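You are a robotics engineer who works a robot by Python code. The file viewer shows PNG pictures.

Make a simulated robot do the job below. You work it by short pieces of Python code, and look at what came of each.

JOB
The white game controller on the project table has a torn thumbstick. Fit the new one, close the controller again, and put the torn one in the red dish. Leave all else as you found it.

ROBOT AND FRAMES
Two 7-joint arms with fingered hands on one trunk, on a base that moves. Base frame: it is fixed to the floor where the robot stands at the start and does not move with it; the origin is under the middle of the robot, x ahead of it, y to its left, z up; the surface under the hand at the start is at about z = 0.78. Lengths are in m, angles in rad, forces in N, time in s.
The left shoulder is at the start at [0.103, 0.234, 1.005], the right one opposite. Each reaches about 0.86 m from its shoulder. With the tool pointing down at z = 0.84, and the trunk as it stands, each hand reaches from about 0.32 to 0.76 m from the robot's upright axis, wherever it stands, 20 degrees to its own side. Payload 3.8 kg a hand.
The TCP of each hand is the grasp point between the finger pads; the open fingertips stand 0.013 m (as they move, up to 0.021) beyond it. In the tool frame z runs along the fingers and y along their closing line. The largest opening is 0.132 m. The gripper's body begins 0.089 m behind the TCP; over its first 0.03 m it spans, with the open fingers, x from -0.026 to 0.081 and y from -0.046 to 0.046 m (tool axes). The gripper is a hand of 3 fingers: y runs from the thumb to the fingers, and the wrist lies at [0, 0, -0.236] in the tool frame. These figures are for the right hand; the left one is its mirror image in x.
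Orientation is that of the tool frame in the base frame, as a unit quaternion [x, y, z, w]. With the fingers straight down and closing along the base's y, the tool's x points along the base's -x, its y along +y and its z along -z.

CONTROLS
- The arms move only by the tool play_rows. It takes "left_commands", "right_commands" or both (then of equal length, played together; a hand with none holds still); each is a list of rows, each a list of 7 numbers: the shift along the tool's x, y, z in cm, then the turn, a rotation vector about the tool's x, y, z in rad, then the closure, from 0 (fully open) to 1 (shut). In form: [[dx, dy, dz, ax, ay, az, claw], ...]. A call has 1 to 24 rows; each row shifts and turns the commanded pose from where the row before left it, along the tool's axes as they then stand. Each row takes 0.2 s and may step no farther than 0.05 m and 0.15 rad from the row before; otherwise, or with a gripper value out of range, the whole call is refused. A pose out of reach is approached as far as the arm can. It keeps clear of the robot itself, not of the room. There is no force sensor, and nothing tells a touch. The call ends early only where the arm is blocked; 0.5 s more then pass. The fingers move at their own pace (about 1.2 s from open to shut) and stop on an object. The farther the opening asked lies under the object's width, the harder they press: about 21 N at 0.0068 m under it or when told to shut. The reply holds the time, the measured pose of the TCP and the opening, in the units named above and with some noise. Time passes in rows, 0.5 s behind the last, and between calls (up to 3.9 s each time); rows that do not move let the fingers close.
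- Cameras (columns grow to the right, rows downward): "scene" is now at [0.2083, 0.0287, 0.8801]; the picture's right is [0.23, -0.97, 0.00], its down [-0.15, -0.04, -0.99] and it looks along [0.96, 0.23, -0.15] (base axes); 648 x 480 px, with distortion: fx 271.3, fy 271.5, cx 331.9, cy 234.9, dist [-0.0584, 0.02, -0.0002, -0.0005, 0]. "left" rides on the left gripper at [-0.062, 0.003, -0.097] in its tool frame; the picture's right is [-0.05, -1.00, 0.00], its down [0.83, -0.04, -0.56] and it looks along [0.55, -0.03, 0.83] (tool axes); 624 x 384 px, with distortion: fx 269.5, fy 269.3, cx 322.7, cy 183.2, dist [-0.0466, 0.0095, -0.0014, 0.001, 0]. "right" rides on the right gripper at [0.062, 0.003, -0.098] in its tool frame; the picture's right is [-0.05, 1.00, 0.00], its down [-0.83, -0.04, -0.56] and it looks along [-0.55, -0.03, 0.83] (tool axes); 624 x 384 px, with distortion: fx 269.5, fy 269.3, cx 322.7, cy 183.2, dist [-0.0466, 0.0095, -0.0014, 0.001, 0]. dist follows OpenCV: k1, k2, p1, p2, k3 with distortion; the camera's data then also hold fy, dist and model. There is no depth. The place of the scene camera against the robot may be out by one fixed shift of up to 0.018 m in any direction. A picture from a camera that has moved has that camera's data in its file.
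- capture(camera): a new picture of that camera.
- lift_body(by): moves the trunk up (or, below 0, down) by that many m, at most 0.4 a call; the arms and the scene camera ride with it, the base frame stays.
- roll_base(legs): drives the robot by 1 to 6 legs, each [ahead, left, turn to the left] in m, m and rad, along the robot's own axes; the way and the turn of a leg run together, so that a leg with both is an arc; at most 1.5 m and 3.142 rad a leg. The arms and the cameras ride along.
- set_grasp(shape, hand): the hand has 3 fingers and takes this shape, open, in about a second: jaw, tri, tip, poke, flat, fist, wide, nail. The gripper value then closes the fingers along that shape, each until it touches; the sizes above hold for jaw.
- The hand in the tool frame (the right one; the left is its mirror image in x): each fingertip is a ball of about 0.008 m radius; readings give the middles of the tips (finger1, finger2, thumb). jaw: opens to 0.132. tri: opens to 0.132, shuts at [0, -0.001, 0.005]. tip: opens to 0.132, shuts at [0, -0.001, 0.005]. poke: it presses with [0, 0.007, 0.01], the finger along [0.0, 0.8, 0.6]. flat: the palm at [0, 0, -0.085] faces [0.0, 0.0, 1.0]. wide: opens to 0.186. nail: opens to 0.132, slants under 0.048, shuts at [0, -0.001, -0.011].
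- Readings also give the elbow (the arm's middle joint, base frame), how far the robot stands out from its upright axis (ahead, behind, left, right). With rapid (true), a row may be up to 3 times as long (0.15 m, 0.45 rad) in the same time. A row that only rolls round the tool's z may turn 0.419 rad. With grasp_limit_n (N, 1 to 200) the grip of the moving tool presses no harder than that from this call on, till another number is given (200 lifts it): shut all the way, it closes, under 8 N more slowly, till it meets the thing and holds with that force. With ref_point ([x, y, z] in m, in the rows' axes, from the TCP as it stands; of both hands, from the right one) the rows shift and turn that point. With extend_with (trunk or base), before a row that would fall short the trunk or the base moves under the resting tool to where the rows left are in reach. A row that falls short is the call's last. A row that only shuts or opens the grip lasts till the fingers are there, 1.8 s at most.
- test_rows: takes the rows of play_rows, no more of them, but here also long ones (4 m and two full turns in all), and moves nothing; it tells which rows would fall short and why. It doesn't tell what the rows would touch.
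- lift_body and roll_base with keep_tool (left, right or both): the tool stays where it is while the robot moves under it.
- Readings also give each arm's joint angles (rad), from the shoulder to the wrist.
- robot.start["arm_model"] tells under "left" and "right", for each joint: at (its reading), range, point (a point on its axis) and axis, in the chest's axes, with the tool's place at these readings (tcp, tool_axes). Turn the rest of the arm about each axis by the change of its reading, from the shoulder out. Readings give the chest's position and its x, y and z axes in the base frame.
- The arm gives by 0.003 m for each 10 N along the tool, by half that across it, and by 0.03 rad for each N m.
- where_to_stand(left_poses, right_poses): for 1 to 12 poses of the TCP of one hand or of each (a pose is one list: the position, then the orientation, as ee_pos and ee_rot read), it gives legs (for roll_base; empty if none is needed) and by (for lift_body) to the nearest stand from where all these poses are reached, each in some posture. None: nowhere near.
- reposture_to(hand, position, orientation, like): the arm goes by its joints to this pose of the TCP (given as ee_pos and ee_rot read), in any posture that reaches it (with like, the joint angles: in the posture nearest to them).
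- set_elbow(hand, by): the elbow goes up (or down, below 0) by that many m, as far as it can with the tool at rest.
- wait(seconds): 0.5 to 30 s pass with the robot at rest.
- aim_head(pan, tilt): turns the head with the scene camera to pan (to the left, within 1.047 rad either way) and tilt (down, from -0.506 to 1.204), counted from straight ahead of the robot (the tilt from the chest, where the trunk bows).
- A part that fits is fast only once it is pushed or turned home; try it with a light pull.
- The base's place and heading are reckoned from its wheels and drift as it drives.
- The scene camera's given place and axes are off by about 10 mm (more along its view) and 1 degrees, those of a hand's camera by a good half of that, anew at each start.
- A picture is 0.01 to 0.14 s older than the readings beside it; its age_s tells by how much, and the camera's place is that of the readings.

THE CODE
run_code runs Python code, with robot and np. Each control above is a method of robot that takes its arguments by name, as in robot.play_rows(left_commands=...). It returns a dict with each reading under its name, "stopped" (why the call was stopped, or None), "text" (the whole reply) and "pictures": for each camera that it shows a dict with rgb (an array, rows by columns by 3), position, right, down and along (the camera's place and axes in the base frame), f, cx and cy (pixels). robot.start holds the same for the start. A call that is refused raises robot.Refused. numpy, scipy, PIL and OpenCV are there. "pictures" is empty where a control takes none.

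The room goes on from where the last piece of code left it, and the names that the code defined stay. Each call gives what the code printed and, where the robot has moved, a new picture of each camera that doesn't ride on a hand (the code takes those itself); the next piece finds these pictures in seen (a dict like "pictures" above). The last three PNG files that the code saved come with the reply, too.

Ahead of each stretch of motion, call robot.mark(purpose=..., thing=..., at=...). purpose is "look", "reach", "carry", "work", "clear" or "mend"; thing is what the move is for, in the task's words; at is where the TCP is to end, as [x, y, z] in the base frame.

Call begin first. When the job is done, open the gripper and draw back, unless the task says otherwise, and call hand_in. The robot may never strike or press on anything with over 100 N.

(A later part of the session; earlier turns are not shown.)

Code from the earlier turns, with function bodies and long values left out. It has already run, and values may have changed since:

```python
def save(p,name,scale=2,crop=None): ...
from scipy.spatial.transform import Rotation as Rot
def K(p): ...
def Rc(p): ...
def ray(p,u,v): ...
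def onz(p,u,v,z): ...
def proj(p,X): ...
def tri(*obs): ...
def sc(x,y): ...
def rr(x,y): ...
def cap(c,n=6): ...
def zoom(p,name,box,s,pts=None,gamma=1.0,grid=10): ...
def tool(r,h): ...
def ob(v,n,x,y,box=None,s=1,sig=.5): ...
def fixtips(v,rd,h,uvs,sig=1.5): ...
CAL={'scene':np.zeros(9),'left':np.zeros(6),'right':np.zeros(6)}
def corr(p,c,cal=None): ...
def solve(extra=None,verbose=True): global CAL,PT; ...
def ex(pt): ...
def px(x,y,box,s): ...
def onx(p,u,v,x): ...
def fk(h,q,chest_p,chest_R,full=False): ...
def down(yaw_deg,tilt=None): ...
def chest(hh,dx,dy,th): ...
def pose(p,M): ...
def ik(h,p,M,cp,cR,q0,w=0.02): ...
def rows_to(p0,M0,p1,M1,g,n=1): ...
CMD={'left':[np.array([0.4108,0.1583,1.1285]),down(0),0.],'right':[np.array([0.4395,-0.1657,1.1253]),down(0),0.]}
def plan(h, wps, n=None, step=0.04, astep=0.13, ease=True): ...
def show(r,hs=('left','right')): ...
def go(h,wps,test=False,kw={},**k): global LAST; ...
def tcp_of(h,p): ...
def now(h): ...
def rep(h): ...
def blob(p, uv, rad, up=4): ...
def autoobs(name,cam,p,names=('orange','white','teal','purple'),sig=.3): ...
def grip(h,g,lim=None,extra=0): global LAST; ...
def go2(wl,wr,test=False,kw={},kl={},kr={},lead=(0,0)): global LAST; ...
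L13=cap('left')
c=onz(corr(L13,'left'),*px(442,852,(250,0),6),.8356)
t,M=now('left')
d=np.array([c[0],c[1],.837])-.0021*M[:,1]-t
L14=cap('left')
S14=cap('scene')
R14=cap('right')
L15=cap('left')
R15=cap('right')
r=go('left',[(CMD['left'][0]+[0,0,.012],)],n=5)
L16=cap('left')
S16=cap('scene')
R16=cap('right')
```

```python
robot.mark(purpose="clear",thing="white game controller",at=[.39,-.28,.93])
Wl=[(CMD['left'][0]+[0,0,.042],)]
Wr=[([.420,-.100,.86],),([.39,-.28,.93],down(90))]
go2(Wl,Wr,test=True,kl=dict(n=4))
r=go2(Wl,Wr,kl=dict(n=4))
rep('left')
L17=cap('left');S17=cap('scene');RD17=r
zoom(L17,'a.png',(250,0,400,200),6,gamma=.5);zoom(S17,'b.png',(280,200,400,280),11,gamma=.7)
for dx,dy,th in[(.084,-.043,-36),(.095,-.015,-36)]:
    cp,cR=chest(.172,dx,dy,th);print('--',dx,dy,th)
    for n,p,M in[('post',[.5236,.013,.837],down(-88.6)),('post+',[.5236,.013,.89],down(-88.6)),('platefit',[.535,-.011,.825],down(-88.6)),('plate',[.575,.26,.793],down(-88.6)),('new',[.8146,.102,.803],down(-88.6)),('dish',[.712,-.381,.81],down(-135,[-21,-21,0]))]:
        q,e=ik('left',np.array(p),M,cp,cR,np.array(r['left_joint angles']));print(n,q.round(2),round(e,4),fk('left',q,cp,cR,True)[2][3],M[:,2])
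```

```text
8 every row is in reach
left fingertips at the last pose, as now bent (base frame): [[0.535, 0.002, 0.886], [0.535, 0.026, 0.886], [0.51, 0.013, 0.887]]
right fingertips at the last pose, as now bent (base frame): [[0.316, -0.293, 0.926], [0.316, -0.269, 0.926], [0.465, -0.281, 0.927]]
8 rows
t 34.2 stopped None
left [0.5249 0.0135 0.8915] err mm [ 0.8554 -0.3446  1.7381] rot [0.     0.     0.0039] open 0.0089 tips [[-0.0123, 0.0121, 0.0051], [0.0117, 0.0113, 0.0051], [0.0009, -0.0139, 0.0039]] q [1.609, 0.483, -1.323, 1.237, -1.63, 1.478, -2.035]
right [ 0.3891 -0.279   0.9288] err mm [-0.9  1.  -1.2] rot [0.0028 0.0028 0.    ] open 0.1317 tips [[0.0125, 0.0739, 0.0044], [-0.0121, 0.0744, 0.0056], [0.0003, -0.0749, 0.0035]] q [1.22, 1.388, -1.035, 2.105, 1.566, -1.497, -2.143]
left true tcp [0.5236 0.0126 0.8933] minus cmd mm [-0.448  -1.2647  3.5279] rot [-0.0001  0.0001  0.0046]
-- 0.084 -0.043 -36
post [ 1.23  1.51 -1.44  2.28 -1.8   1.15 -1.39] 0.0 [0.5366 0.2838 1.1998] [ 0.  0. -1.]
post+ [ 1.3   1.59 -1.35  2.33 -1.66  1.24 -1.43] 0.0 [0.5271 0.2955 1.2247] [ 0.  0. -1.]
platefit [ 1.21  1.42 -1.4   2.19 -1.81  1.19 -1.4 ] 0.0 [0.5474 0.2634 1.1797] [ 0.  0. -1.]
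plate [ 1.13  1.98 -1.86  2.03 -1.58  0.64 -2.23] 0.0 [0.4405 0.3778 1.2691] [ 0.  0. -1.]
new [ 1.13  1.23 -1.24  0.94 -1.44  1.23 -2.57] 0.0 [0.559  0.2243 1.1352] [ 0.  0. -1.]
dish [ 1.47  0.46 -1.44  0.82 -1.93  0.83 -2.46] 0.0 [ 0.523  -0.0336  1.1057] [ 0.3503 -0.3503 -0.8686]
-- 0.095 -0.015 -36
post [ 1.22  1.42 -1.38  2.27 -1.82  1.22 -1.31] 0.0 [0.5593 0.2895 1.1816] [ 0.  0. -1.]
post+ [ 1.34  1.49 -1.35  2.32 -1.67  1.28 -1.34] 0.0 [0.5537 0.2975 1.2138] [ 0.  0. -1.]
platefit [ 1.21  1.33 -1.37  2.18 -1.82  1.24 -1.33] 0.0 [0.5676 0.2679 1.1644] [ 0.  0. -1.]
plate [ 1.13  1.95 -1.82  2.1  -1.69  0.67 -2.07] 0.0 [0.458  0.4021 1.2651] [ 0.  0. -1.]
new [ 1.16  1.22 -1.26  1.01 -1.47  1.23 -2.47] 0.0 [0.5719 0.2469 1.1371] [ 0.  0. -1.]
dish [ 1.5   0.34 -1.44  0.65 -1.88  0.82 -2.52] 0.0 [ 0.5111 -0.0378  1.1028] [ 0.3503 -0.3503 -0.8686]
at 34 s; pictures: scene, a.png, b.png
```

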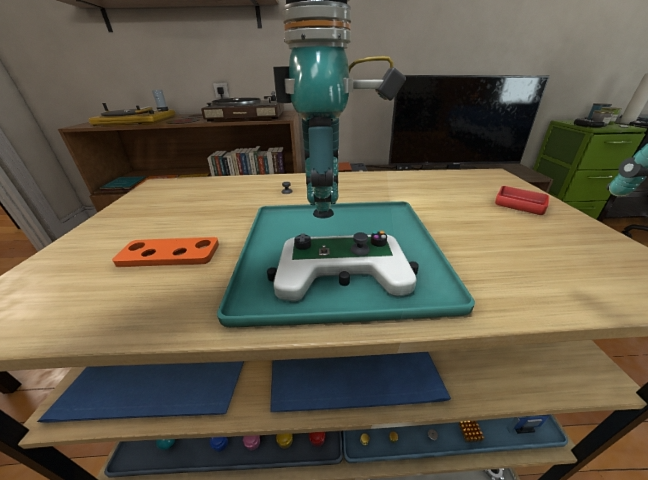

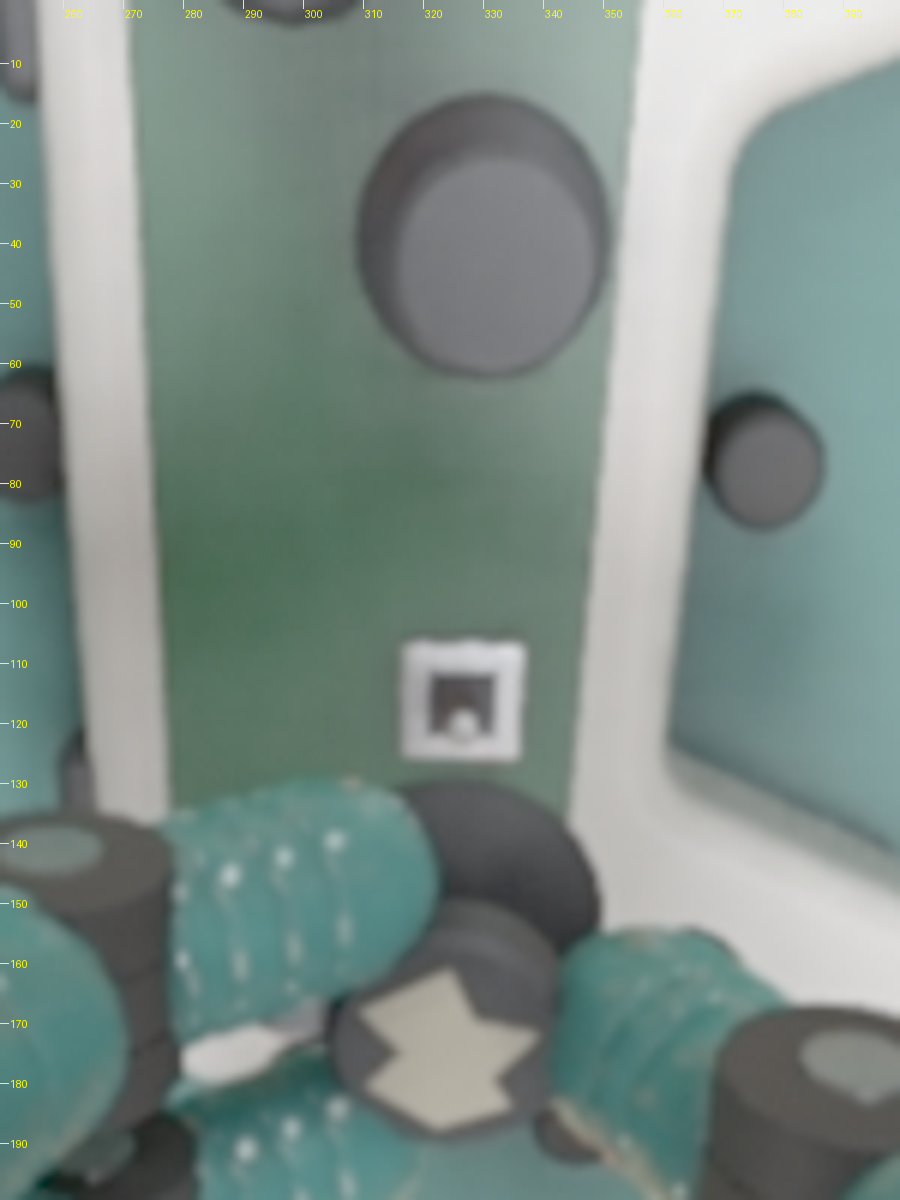

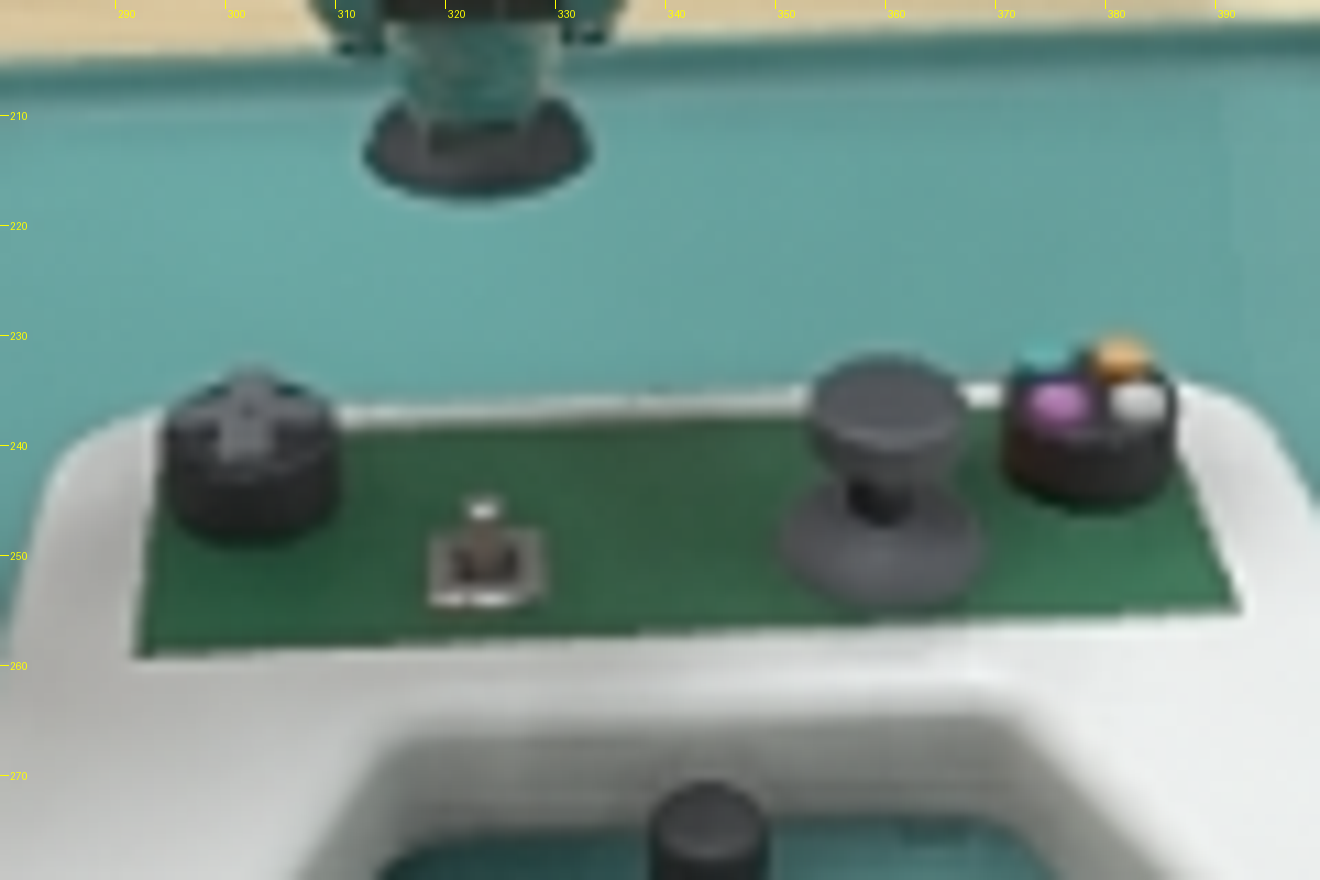

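```python
print('post top',tri((corr(L17,'left'),326.7,120.2),(corr(S17,'scene'),323.4,245.9)))
robot.mark(purpose="carry",thing="torn thumbstick",at=[.712,-.381,.81])
r=robot.roll_base(legs=[[.095,-.02,-.63]]);print(r['text'])
RD18=r
L18=cap('left');S18=cap('scene');R18=cap('right')
save(L18,'a.png');save(S18,'b.png');save(R18,'c.png')
```

```text
post top (array([0.5245, 0.0138, 0.8217]), [np.float64(0.000343979141888978), np.float64(0.0003439791418889792)])
time: 36.4
left_ee_pos: [0.512, -0.3505, 0.8922]
left_ee_rot: [0.887, 0.461, 0.001, -0.001]
left_opening: 0.0083
left_shape: jaw
left_fingertips: [[-0.0123, 0.0121, 0.0051], [0.0117, 0.0113, 0.0051], [0.0009, -0.0139, 0.0039]]
left_joint angles: [1.609, 0.482, -1.323, 1.237, -1.63, 1.478, -2.033]
left_elbow: [0.5249, -0.0557, 1.1577]
right_ee_pos: [0.2304, -0.5052, 0.9304]
right_ee_rot: [-0.449, 0.894, 0.001, 0.001]
right_opening: 0.1317
right_shape: jaw
right_fingertips: [[0.0125, 0.0739, 0.0044], [-0.0121, 0.0744, 0.0056], [0.0003, -0.0749, 0.0035]]
right_joint angles: [1.22, 1.386, -1.035, 2.105, 1.566, -1.496, -2.143]
right_elbow: [-0.0625, -0.585, 1.1885]
trunk travel left (down, up): [-0.47, 0.011]
robot x, y, heading: [0.085, -0.0506, -0.634]
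stands out: [0.577, 0.28, 0.327, 0.581]
chest position: [0.0797, -0.0439, 1.1755]
chest axes: [[0.7891, -0.5888, -0.1753], [0.598, 0.8015, -0.0002], [0.1406, -0.1046, 0.9845]]
head pan, tilt: [0.0, 0.55]
at 36 s; pictures: scene, a.png, b.png, c.png
```

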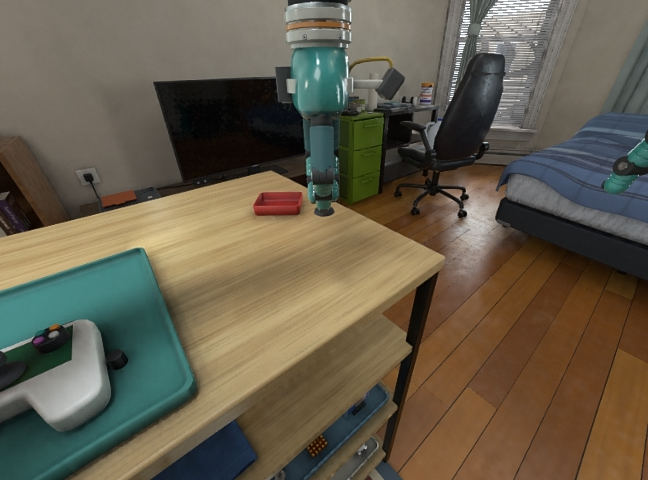

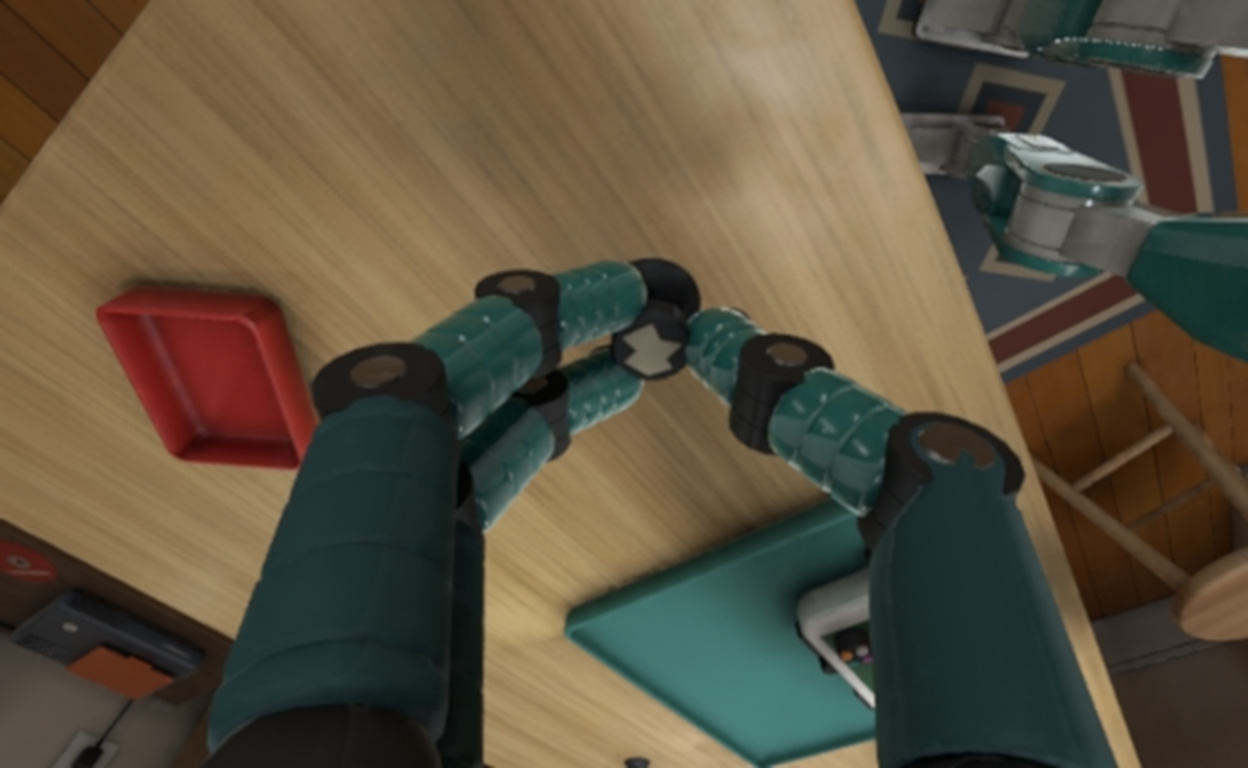

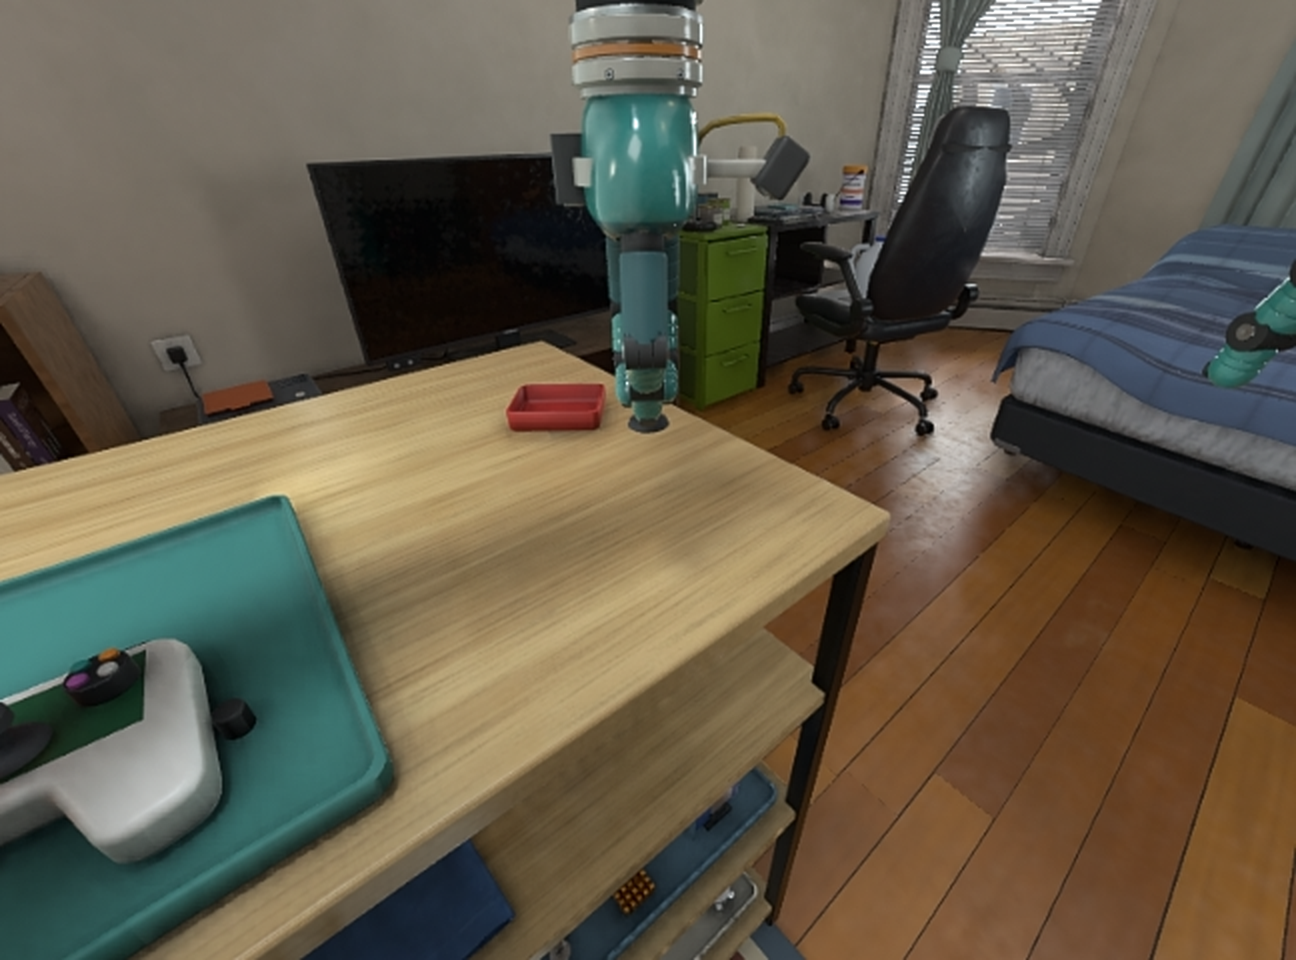

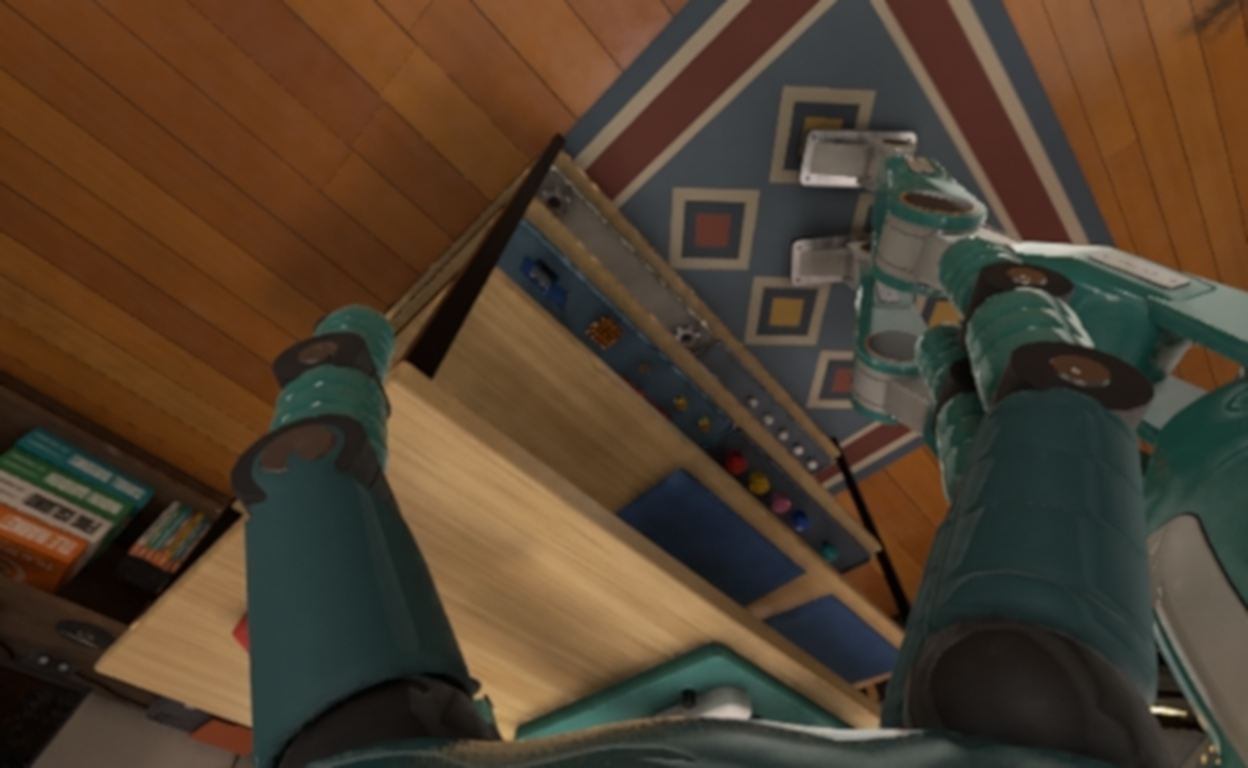

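```python
old=np.array([0.0028,0.0011,-0.002]);new=np.array(RD18['robot x, y, heading']);Z=Rot.from_euler('z',new[2]-old[2]).as_matrix()
for h in CMD:
    CMD[h][0]=Z@(CMD[h][0]-[old[0],old[1],0])+[new[0],new[1],0];CMD[h][1]=Z@CMD[h][1]
show(RD18)
def corr(p,c,cal=None):
    e=(cal or CAL)[c];q=dict(p);M=Rc(p)
    q['position']=np.array(p['position'])+M@e[:3]+((Z@e[6:9] if p['position'][0]>.24 else e[6:9]) if c=='scene' else 0)
    q['right'],q['down'],q['along']=(M@Rot.from_rotvec(e[3:6]).as_matrix()).T
    return q
print(S18['position'])
s=corr(S18,'scene');l=corr(L18,'left')
for a,b in[((603,385),(101,313)),((521,385),(180,457)),((600,408),(252,314))]: print(tri((s,a[0]/2,a[1]/2),(l,b[0]/2,b[1]/2)))
cs=np.array([onz(s,u/2,v/2,.803) for u,v in[(507,409),(601,409),(605,385),(520,385)]]);print(cs,cs.mean(0))
print('pegR',onz(s,231/2,708/2,.8014),PT['pegR'],'white',onz(s,107/2,669/2,.8256),PT['white'])
DISH=cs.mean(0)
def tiltM(yaw,deg,dirdeg): 
    a=np.radians(dirdeg);return down(yaw,[deg*np.sin(a),-deg*np.cos(a),0])
for deg in(15,20,25,30):
    M=tiltM(-132,deg,-46);print(deg,M[:,2]);p=np.array([DISH[0],DISH[1],.787])-.023*M[:,2]+[0,0,.012*np.sin(np.radians(deg))]
    go('left',[(p+[-.015,.012,.05],M),(p,M)],test=True)
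```

```text
t 36.4 stopped None
left [ 0.512  -0.3505  0.8922] err mm [-1.0939 -2.2526  2.4381] rot [ 0.0027 -0.0008 -0.0046] open 0.0083 tips [[-0.0123, 0.0121, 0.0051], [0.0117, 0.0113, 0.0051], [0.0009, -0.0139, 0.0039]] q [1.609, 0.482, -1.323, 1.237, -1.63, 1.478, -2.033]
right [ 0.2304 -0.5052  0.9304] err mm [-0.9489  0.947   0.4   ] rot [ 0.0027 -0.0009 -0.0079] open 0.1317 tips [[0.0125, 0.0739, 0.0044], [-0.0121, 0.0744, 0.0056], [0.0003, -0.0749, 0.0035]] q [1.22, 1.386, -1.035, 2.105, 1.566, -1.496, -2.143]
[ 0.2661 -0.1834  1.0333]
(array([ 0.7237, -0.447 ,  0.8042]), [np.float64(0.0009034646517790481), np.float64(0.0009034646517790827)])
(array([ 0.7766, -0.3811,  0.8033]), [np.float64(0.0010581172205029004), np.float64(0.0010581172205029364)])
(array([ 0.6674, -0.4101,  0.8085]), [np.float64(0.0008725143247844947), np.float64(0.0008725143247843306)])
[[ 0.7339 -0.3459  0.803 ]
 [ 0.6766 -0.4156  0.803 ]
 [ 0.7232 -0.4498  0.803 ]
 [ 0.7804 -0.381   0.803 ]] [ 0.7285 -0.3981  0.803 ]
pegR [ 0.5147 -0.1085  0.8014] [ 0.5076 -0.1038  0.8014] white [ 0.5466 -0.0718  0.8256] [ 0.5399 -0.0684  0.8256]
15 [ 0.1798 -0.1862 -0.9659]
8 left hand would fall short: row 6, 7, 8 (row 6: the arm is stretched; short by 0.005 m and 0.017 rad; the last pose is in reach with the trunk moved by -0.15 m; with extend_with the robot looks for a place from which the rows are in reach)
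left fingertips at the last pose, as now bent (base frame): [[0.725, -0.415, 0.813], [0.741, -0.397, 0.813], [0.715, -0.39, 0.808]]
20 [ 0.2376 -0.246  -0.9397]
8 left hand would fall short: row 8 (row 8: the arm is stretched; short by 0.021 m and 0.0 rad; the last pose is in reach with the trunk moved by -0.1 m; with extend_with the robot looks for a place from which the rows are in reach)
left fingertips at the last pose, as now bent (base frame): [[0.724, -0.414, 0.815], [0.74, -0.396, 0.814], [0.714, -0.389, 0.807]]
25 [ 0.2936 -0.304  -0.9063]
8 every row is in reach
left fingertips at the last pose, as now bent (base frame): [[0.722, -0.412, 0.816], [0.739, -0.395, 0.816], [0.713, -0.388, 0.807]]
30 [ 0.3473 -0.3597 -0.866 ]
8 every row is in reach
left fingertips at the last pose, as now bent (base frame): [[0.721, -0.411, 0.817], [0.737, -0.394, 0.817], [0.713, -0.388, 0.805]]
at 36 s; pictures: scene
```

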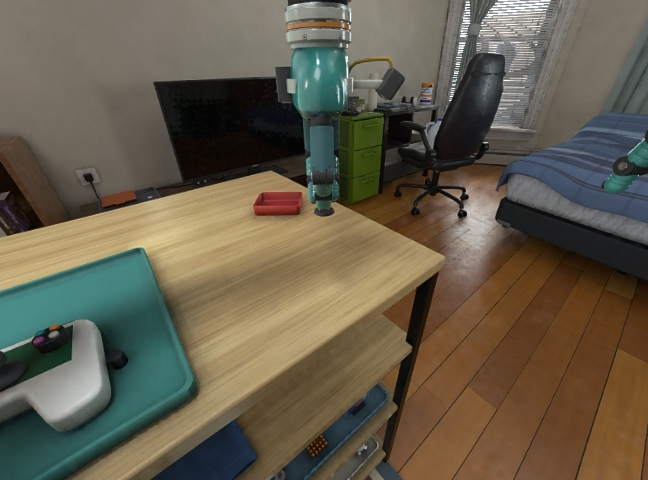

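```python
M=tiltM(-45,26,-45);p=np.array([.726,-.396,.796])-.0245*M[:,2]-.0021*M[:,1];print(p)
W=[(p+[-.022,.012,.05],tiltM(-55,24,-45)),(p,M)]
go('left',W,test=True)
r=go('left',W)
L19=cap('left');S19=cap('scene');RD19=r
save(L19,'a.png');zoom(S19,'b.png',(220,150,340,240),10,gamma=.8)
```

```text
[ 0.7169 -0.3899  0.818 ]
13 every row is in reach
left fingertips at the last pose, as now bent (base frame): [[0.734, -0.394, 0.821], [0.719, -0.379, 0.811], [0.708, -0.404, 0.817]]
13 rows
t 39.5 stopped None
left [ 0.7156 -0.3947  0.8219] err mm [-1.3207 -4.8095  3.8795] rot [ 0.0028 -0.0063 -0.0035] open 0.0089 tips [[-0.0123, 0.0122, 0.0045], [0.0125, 0.0112, 0.0046], [0.0009, -0.0139, 0.0039]] q [1.461, 0.379, -1.265, 0.651, -1.936, 0.944, -1.068]
at 39 s; pictures: scene, a.png, b.png
```

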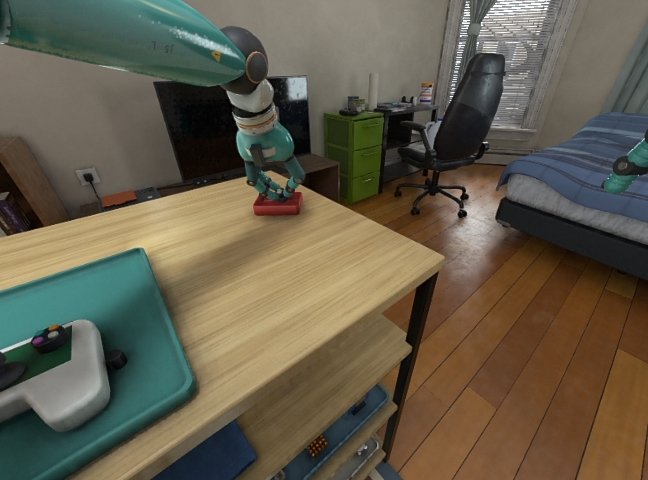

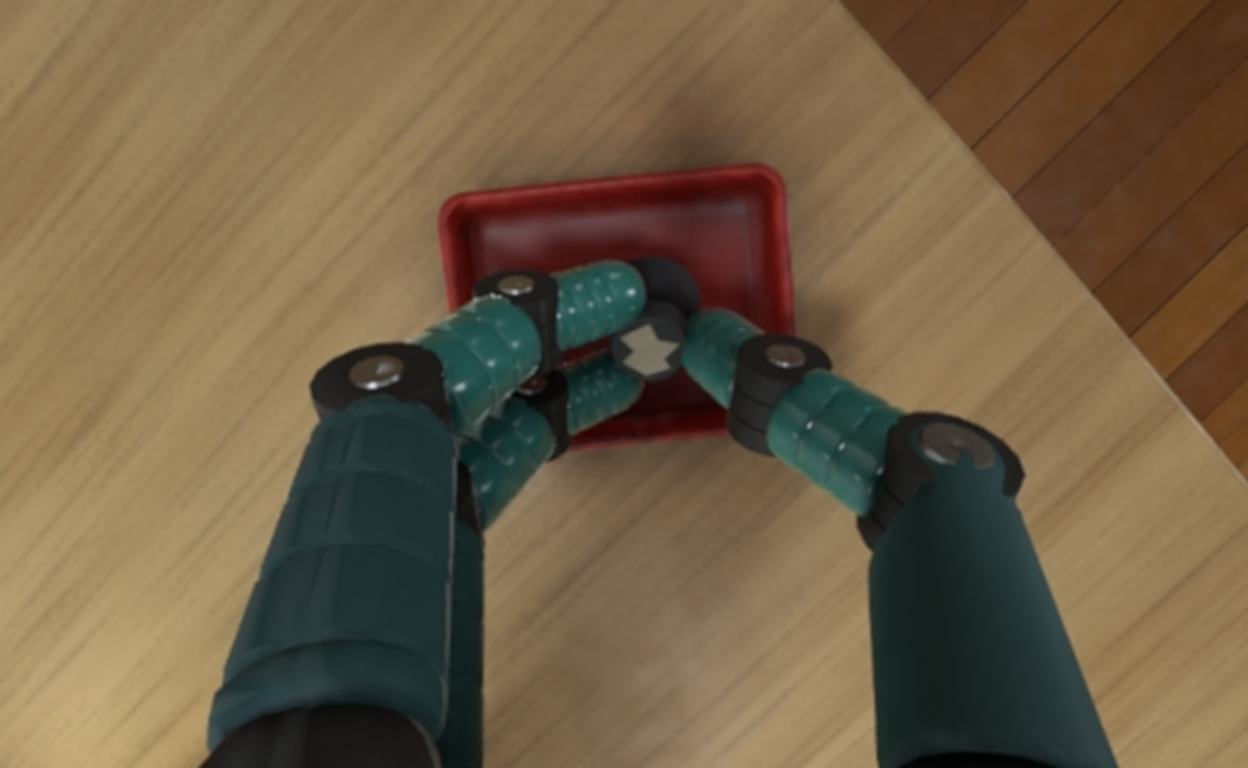

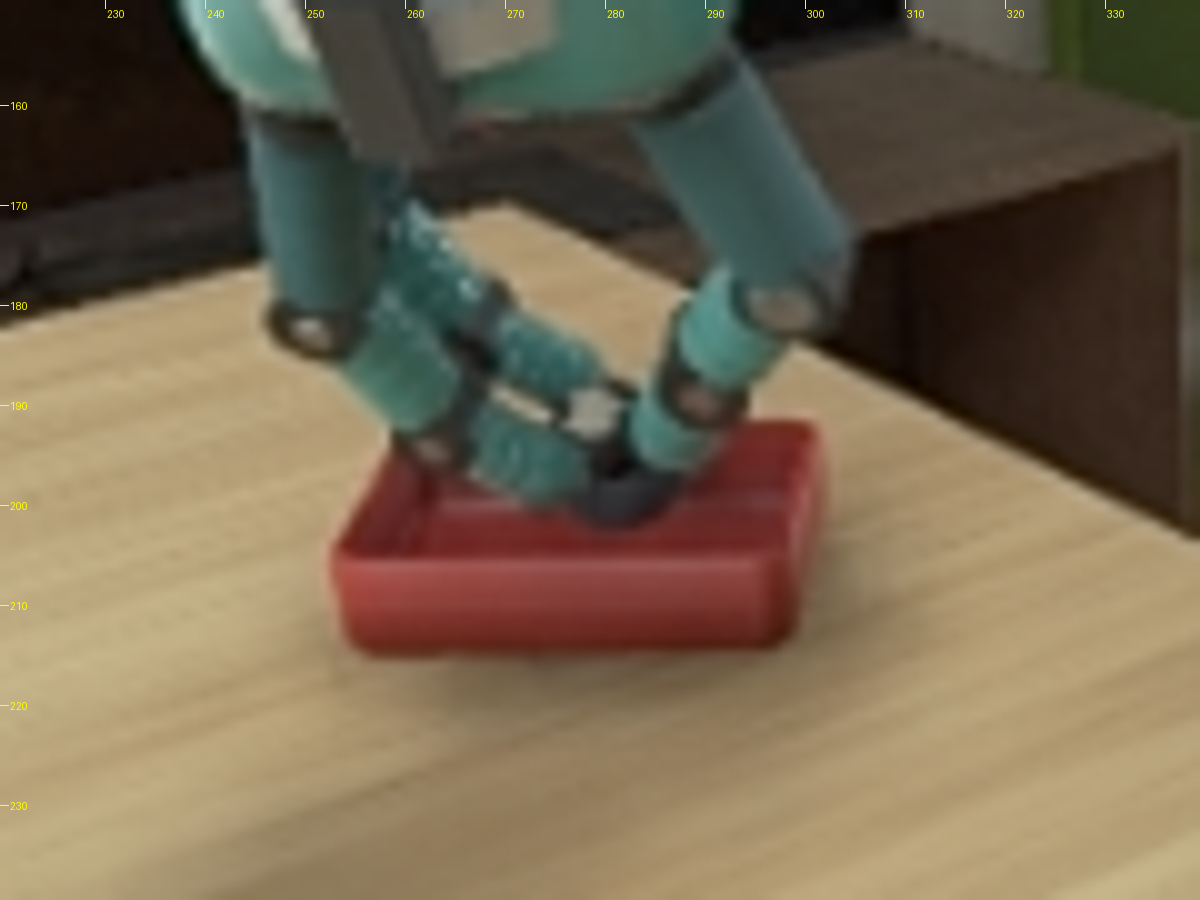

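```python
rows,end=plan('left',[(CMD['left'][0]+[0,0,-.008],)],n=2)
rows+=[[0,0,0,0,0,0,1.],[0,0,0,0,0,0,.79],[0,0,0,0,0,0,.79]]
r=robot.play_rows(left_commands=rows);CMD['left']=end;CMD['left'][2]=.79;show(r,['left'])
L20=cap('left');S20=cap('scene')
zoom(L20,'a.png',(200,60,440,260),5,gamma=.7);zoom(S20,'b.png',(220,150,340,240),10,gamma=.8)
```

```text
t 41.4 stopped None
left [ 0.7165 -0.3941  0.8125] err mm [-0.4207 -4.2095  2.4795] rot [ 0.0023 -0.0087 -0.0059] open 0.0278 tips [[-0.0126, 0.0223, 0.0052], [0.0118, 0.0214, 0.0047], [-0.0002, -0.0227, 0.0053]] q [1.45, 0.365, -1.269, 0.627, -1.936, 0.925, -1.08]
at 41 s; pictures: scene, a.png, b.png
```

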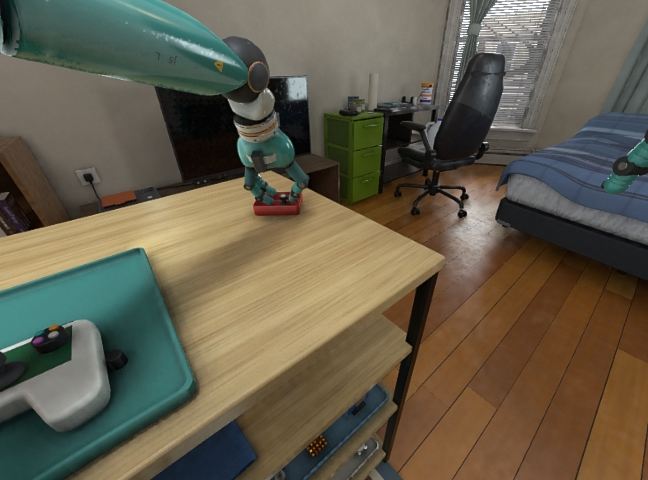

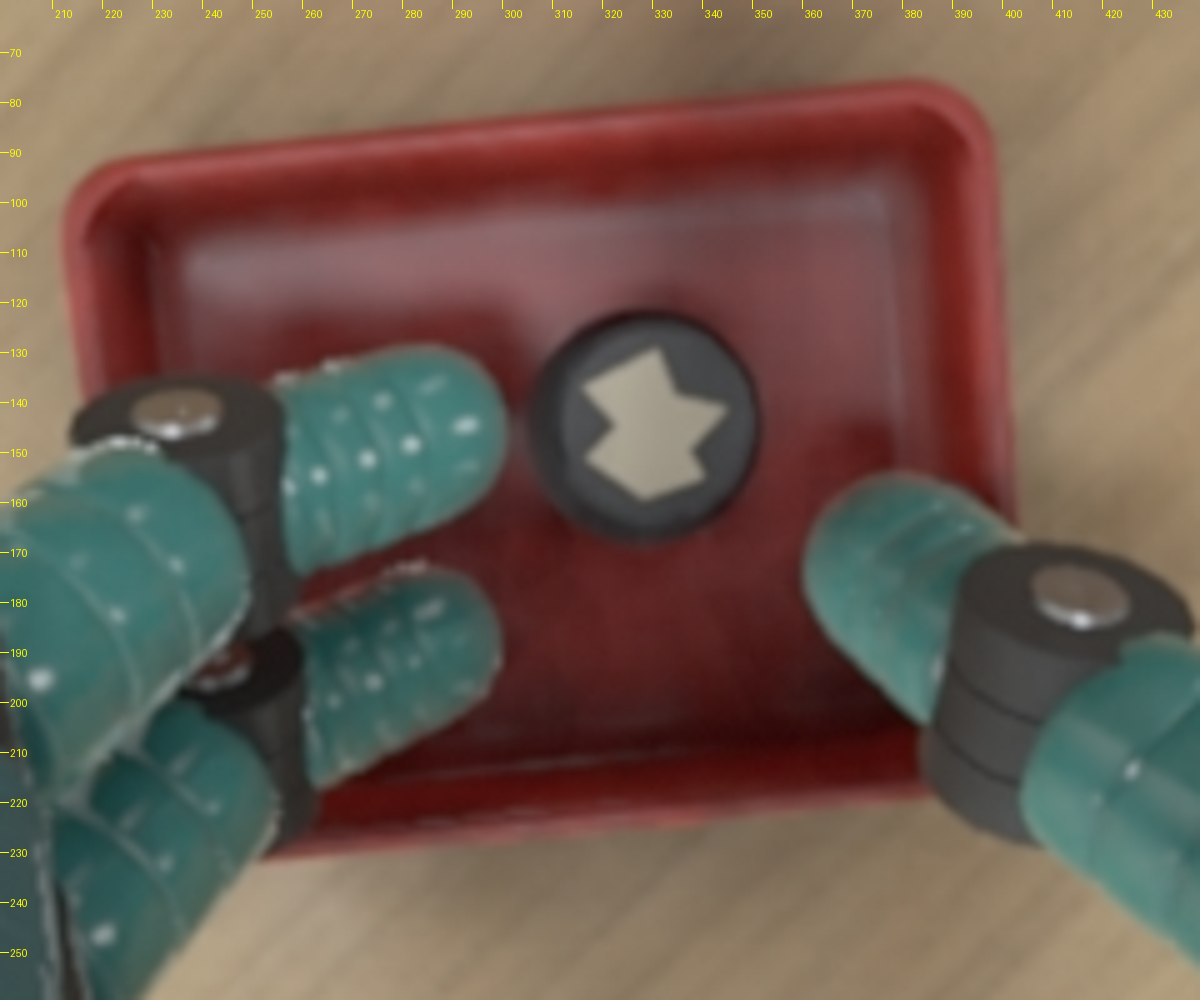

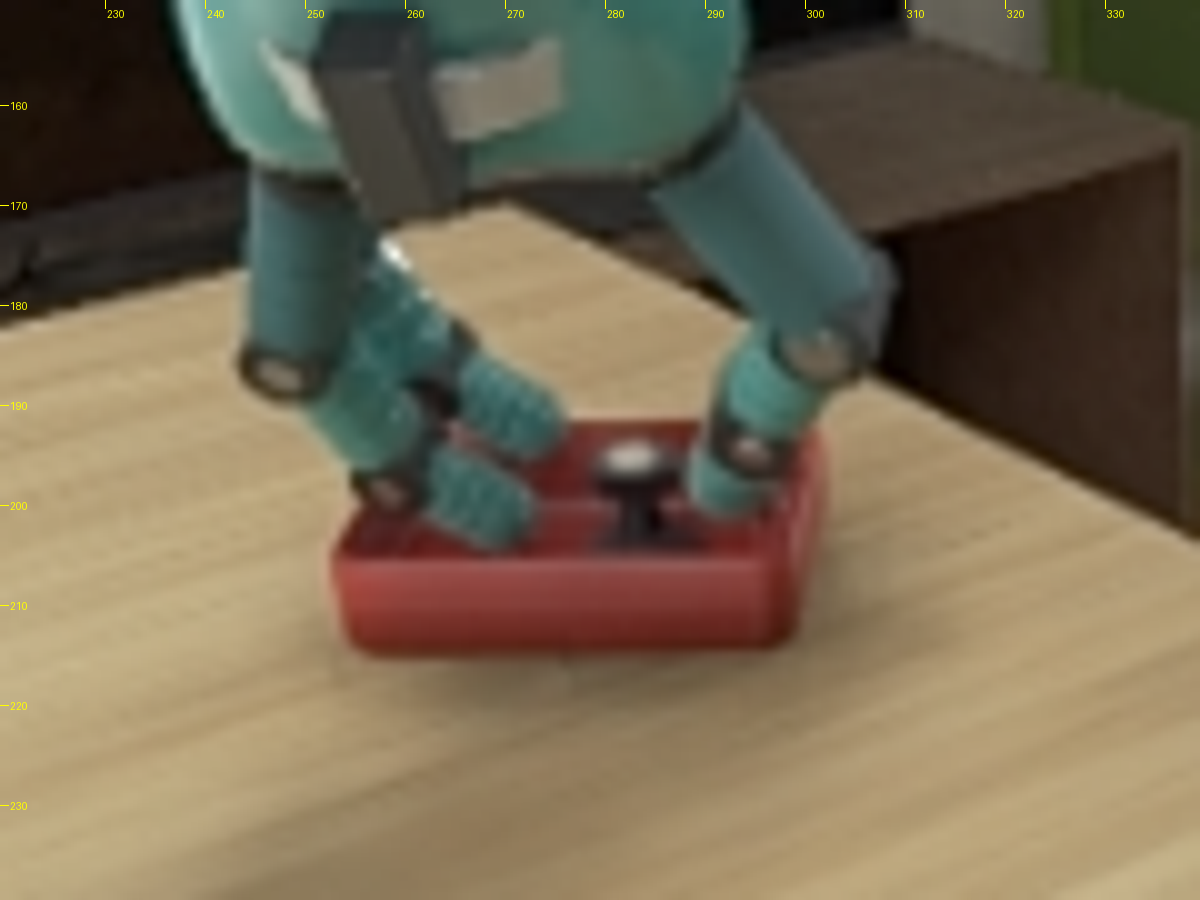

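```python
robot.mark(purpose="look",thing="new thumbstick",at=[.7165,-.394,.8125])
r=robot.aim_head(pan=0.9,tilt=0.62);show(r,['left'])
S21=cap('scene');save(S21,'a.png');s=corr(S21,'scene');print(S21['position'])
print(proj(s,[PT['new']+[.007,-.003,0]]))
```

```text
t 42.9 stopped None
left [ 0.7164 -0.3942  0.8125] err mm [-0.5207 -4.3095  2.4795] rot [ 0.0023 -0.0087 -0.0059] open 0.0278 tips [[-0.0126, 0.0223, 0.0052], [0.0118, 0.0214, 0.0047], [-0.0002, -0.0227, 0.0053]] q [1.45, 0.365, -1.269, 0.627, -1.936, 0.925, -1.08]
[ 0.2851 -0.0953  1.0252]
[[278.7528 165.4308]]
at 43 s; pictures: scene, a.png
```

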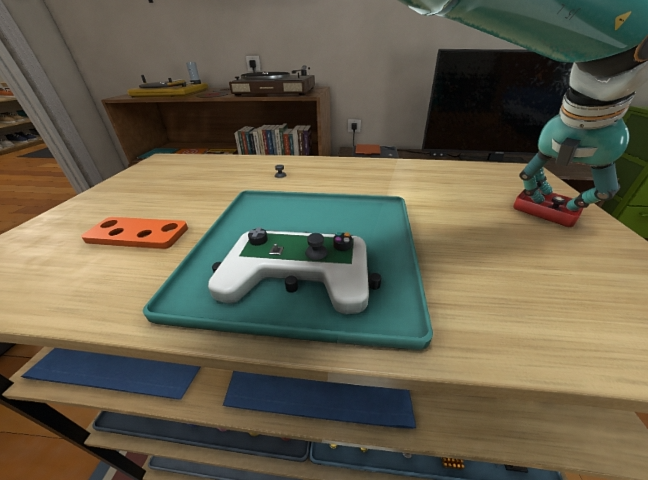

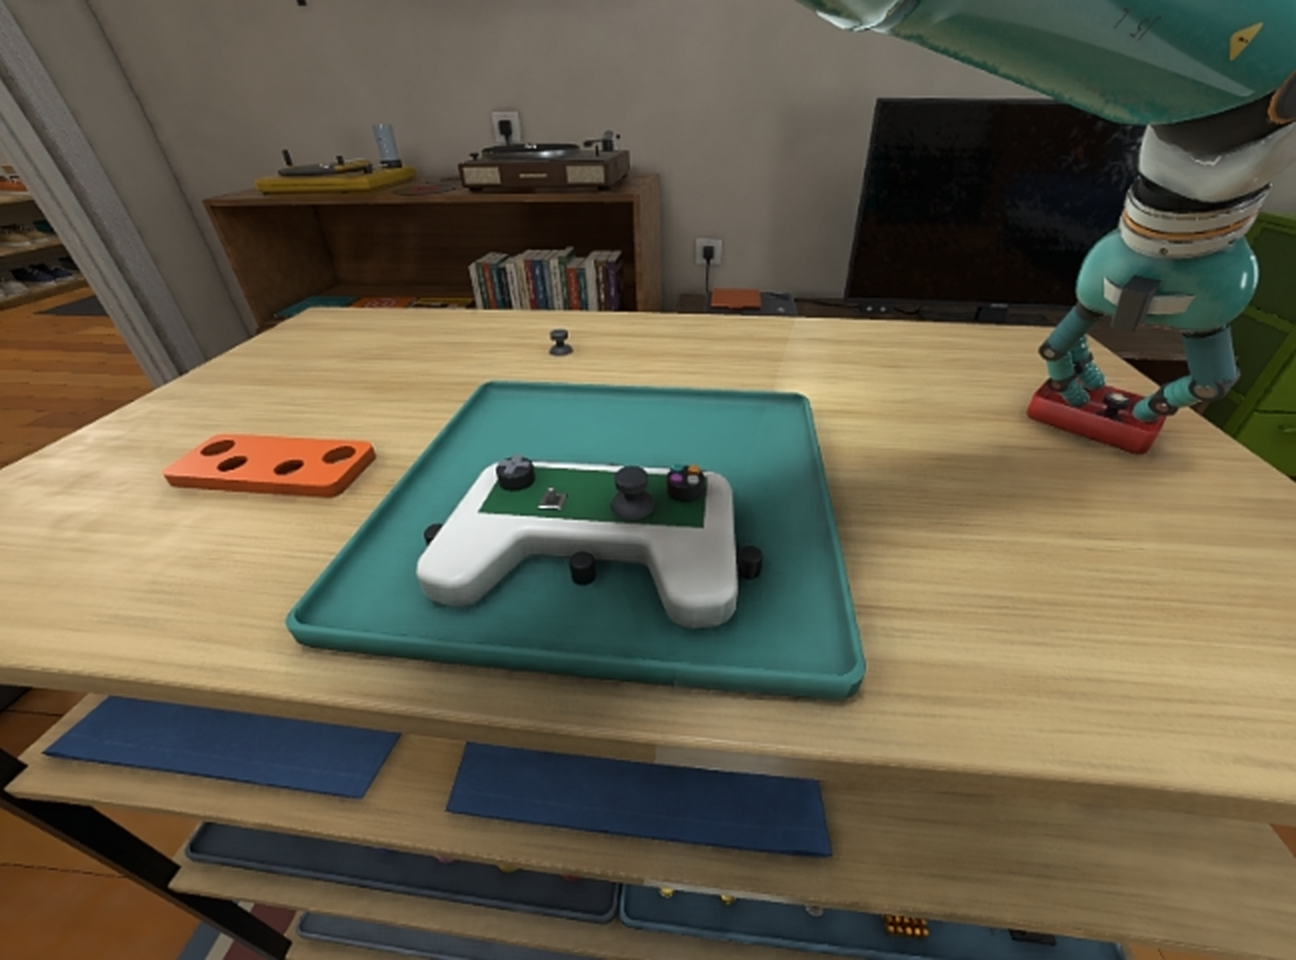

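```python
zoom(S21,'b.png',(260,155,300,185),20,gamma=.7)
print(onz(s,279.6,166,.803),onz(s,280.2,174.6,.7805))
NEW=np.array([.822,.098,.803])
p0=CMD['left'][0]
W=[(p0+[-.018,.018,.045],None,.78),([.745,-.15,.885],tiltM(-60,10,-30),.76),([.815,.080,.865],down(-72),.74),([NEW[0]-.002,NEW[1]+.001,.84],down(-75),.74)]
go('left',W,test=True,step=.045)
```

```text
[0.8122 0.0941 0.803 ] [0.8193 0.0977 0.7805]
15 every row is in reach
left fingertips at the last pose, as now bent (base frame): [[0.846, 0.089, 0.839], [0.84, 0.112, 0.839], [0.8, 0.089, 0.84]]
at 43 s; pictures: scene, b.png
```

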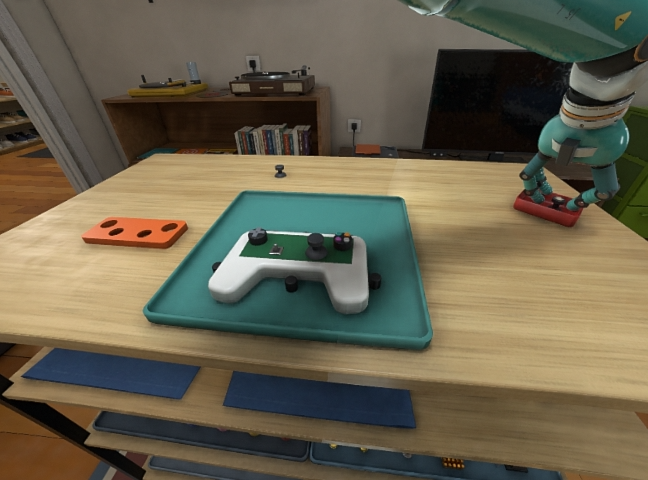

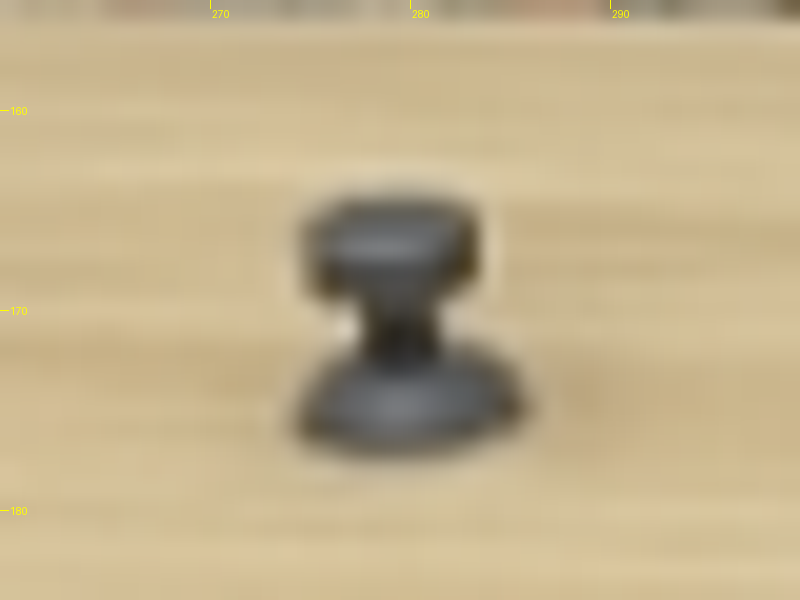

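```python
W[-1]=([.818,.100,.838],down(-75),.74)
robot.mark(purpose="reach",thing="new thumbstick",at=[.817,.098,.804])
r=go('left',W,step=.045)
rep('left')
L22=cap('left');S22=cap('scene');RD22=r
zoom(L22,'a.png',(250,90,400,220),8,gamma=.6);save(S22,'b.png')
```

```text
15 rows
t 46.3 stopped None
left [0.8187 0.0959 0.8427] err mm [ 0.7 -4.1  4.7] rot [ 0.0028  0.0004 -0.0024] open 0.032 tips [[-0.012, 0.0233, 0.0057], [0.0122, 0.0245, 0.0062], [0.0, -0.0256, 0.0042]] q [1.154, 1.297, -1.201, 0.99, -1.454, 1.304, -2.313]
left true tcp [0.8182 0.0939 0.8422] minus cmd mm [ 0.2007 -6.1111  4.2236] rot [ 0.0024 -0.0007 -0.0017]
at 47 s; pictures: scene, a.png, b.png
```

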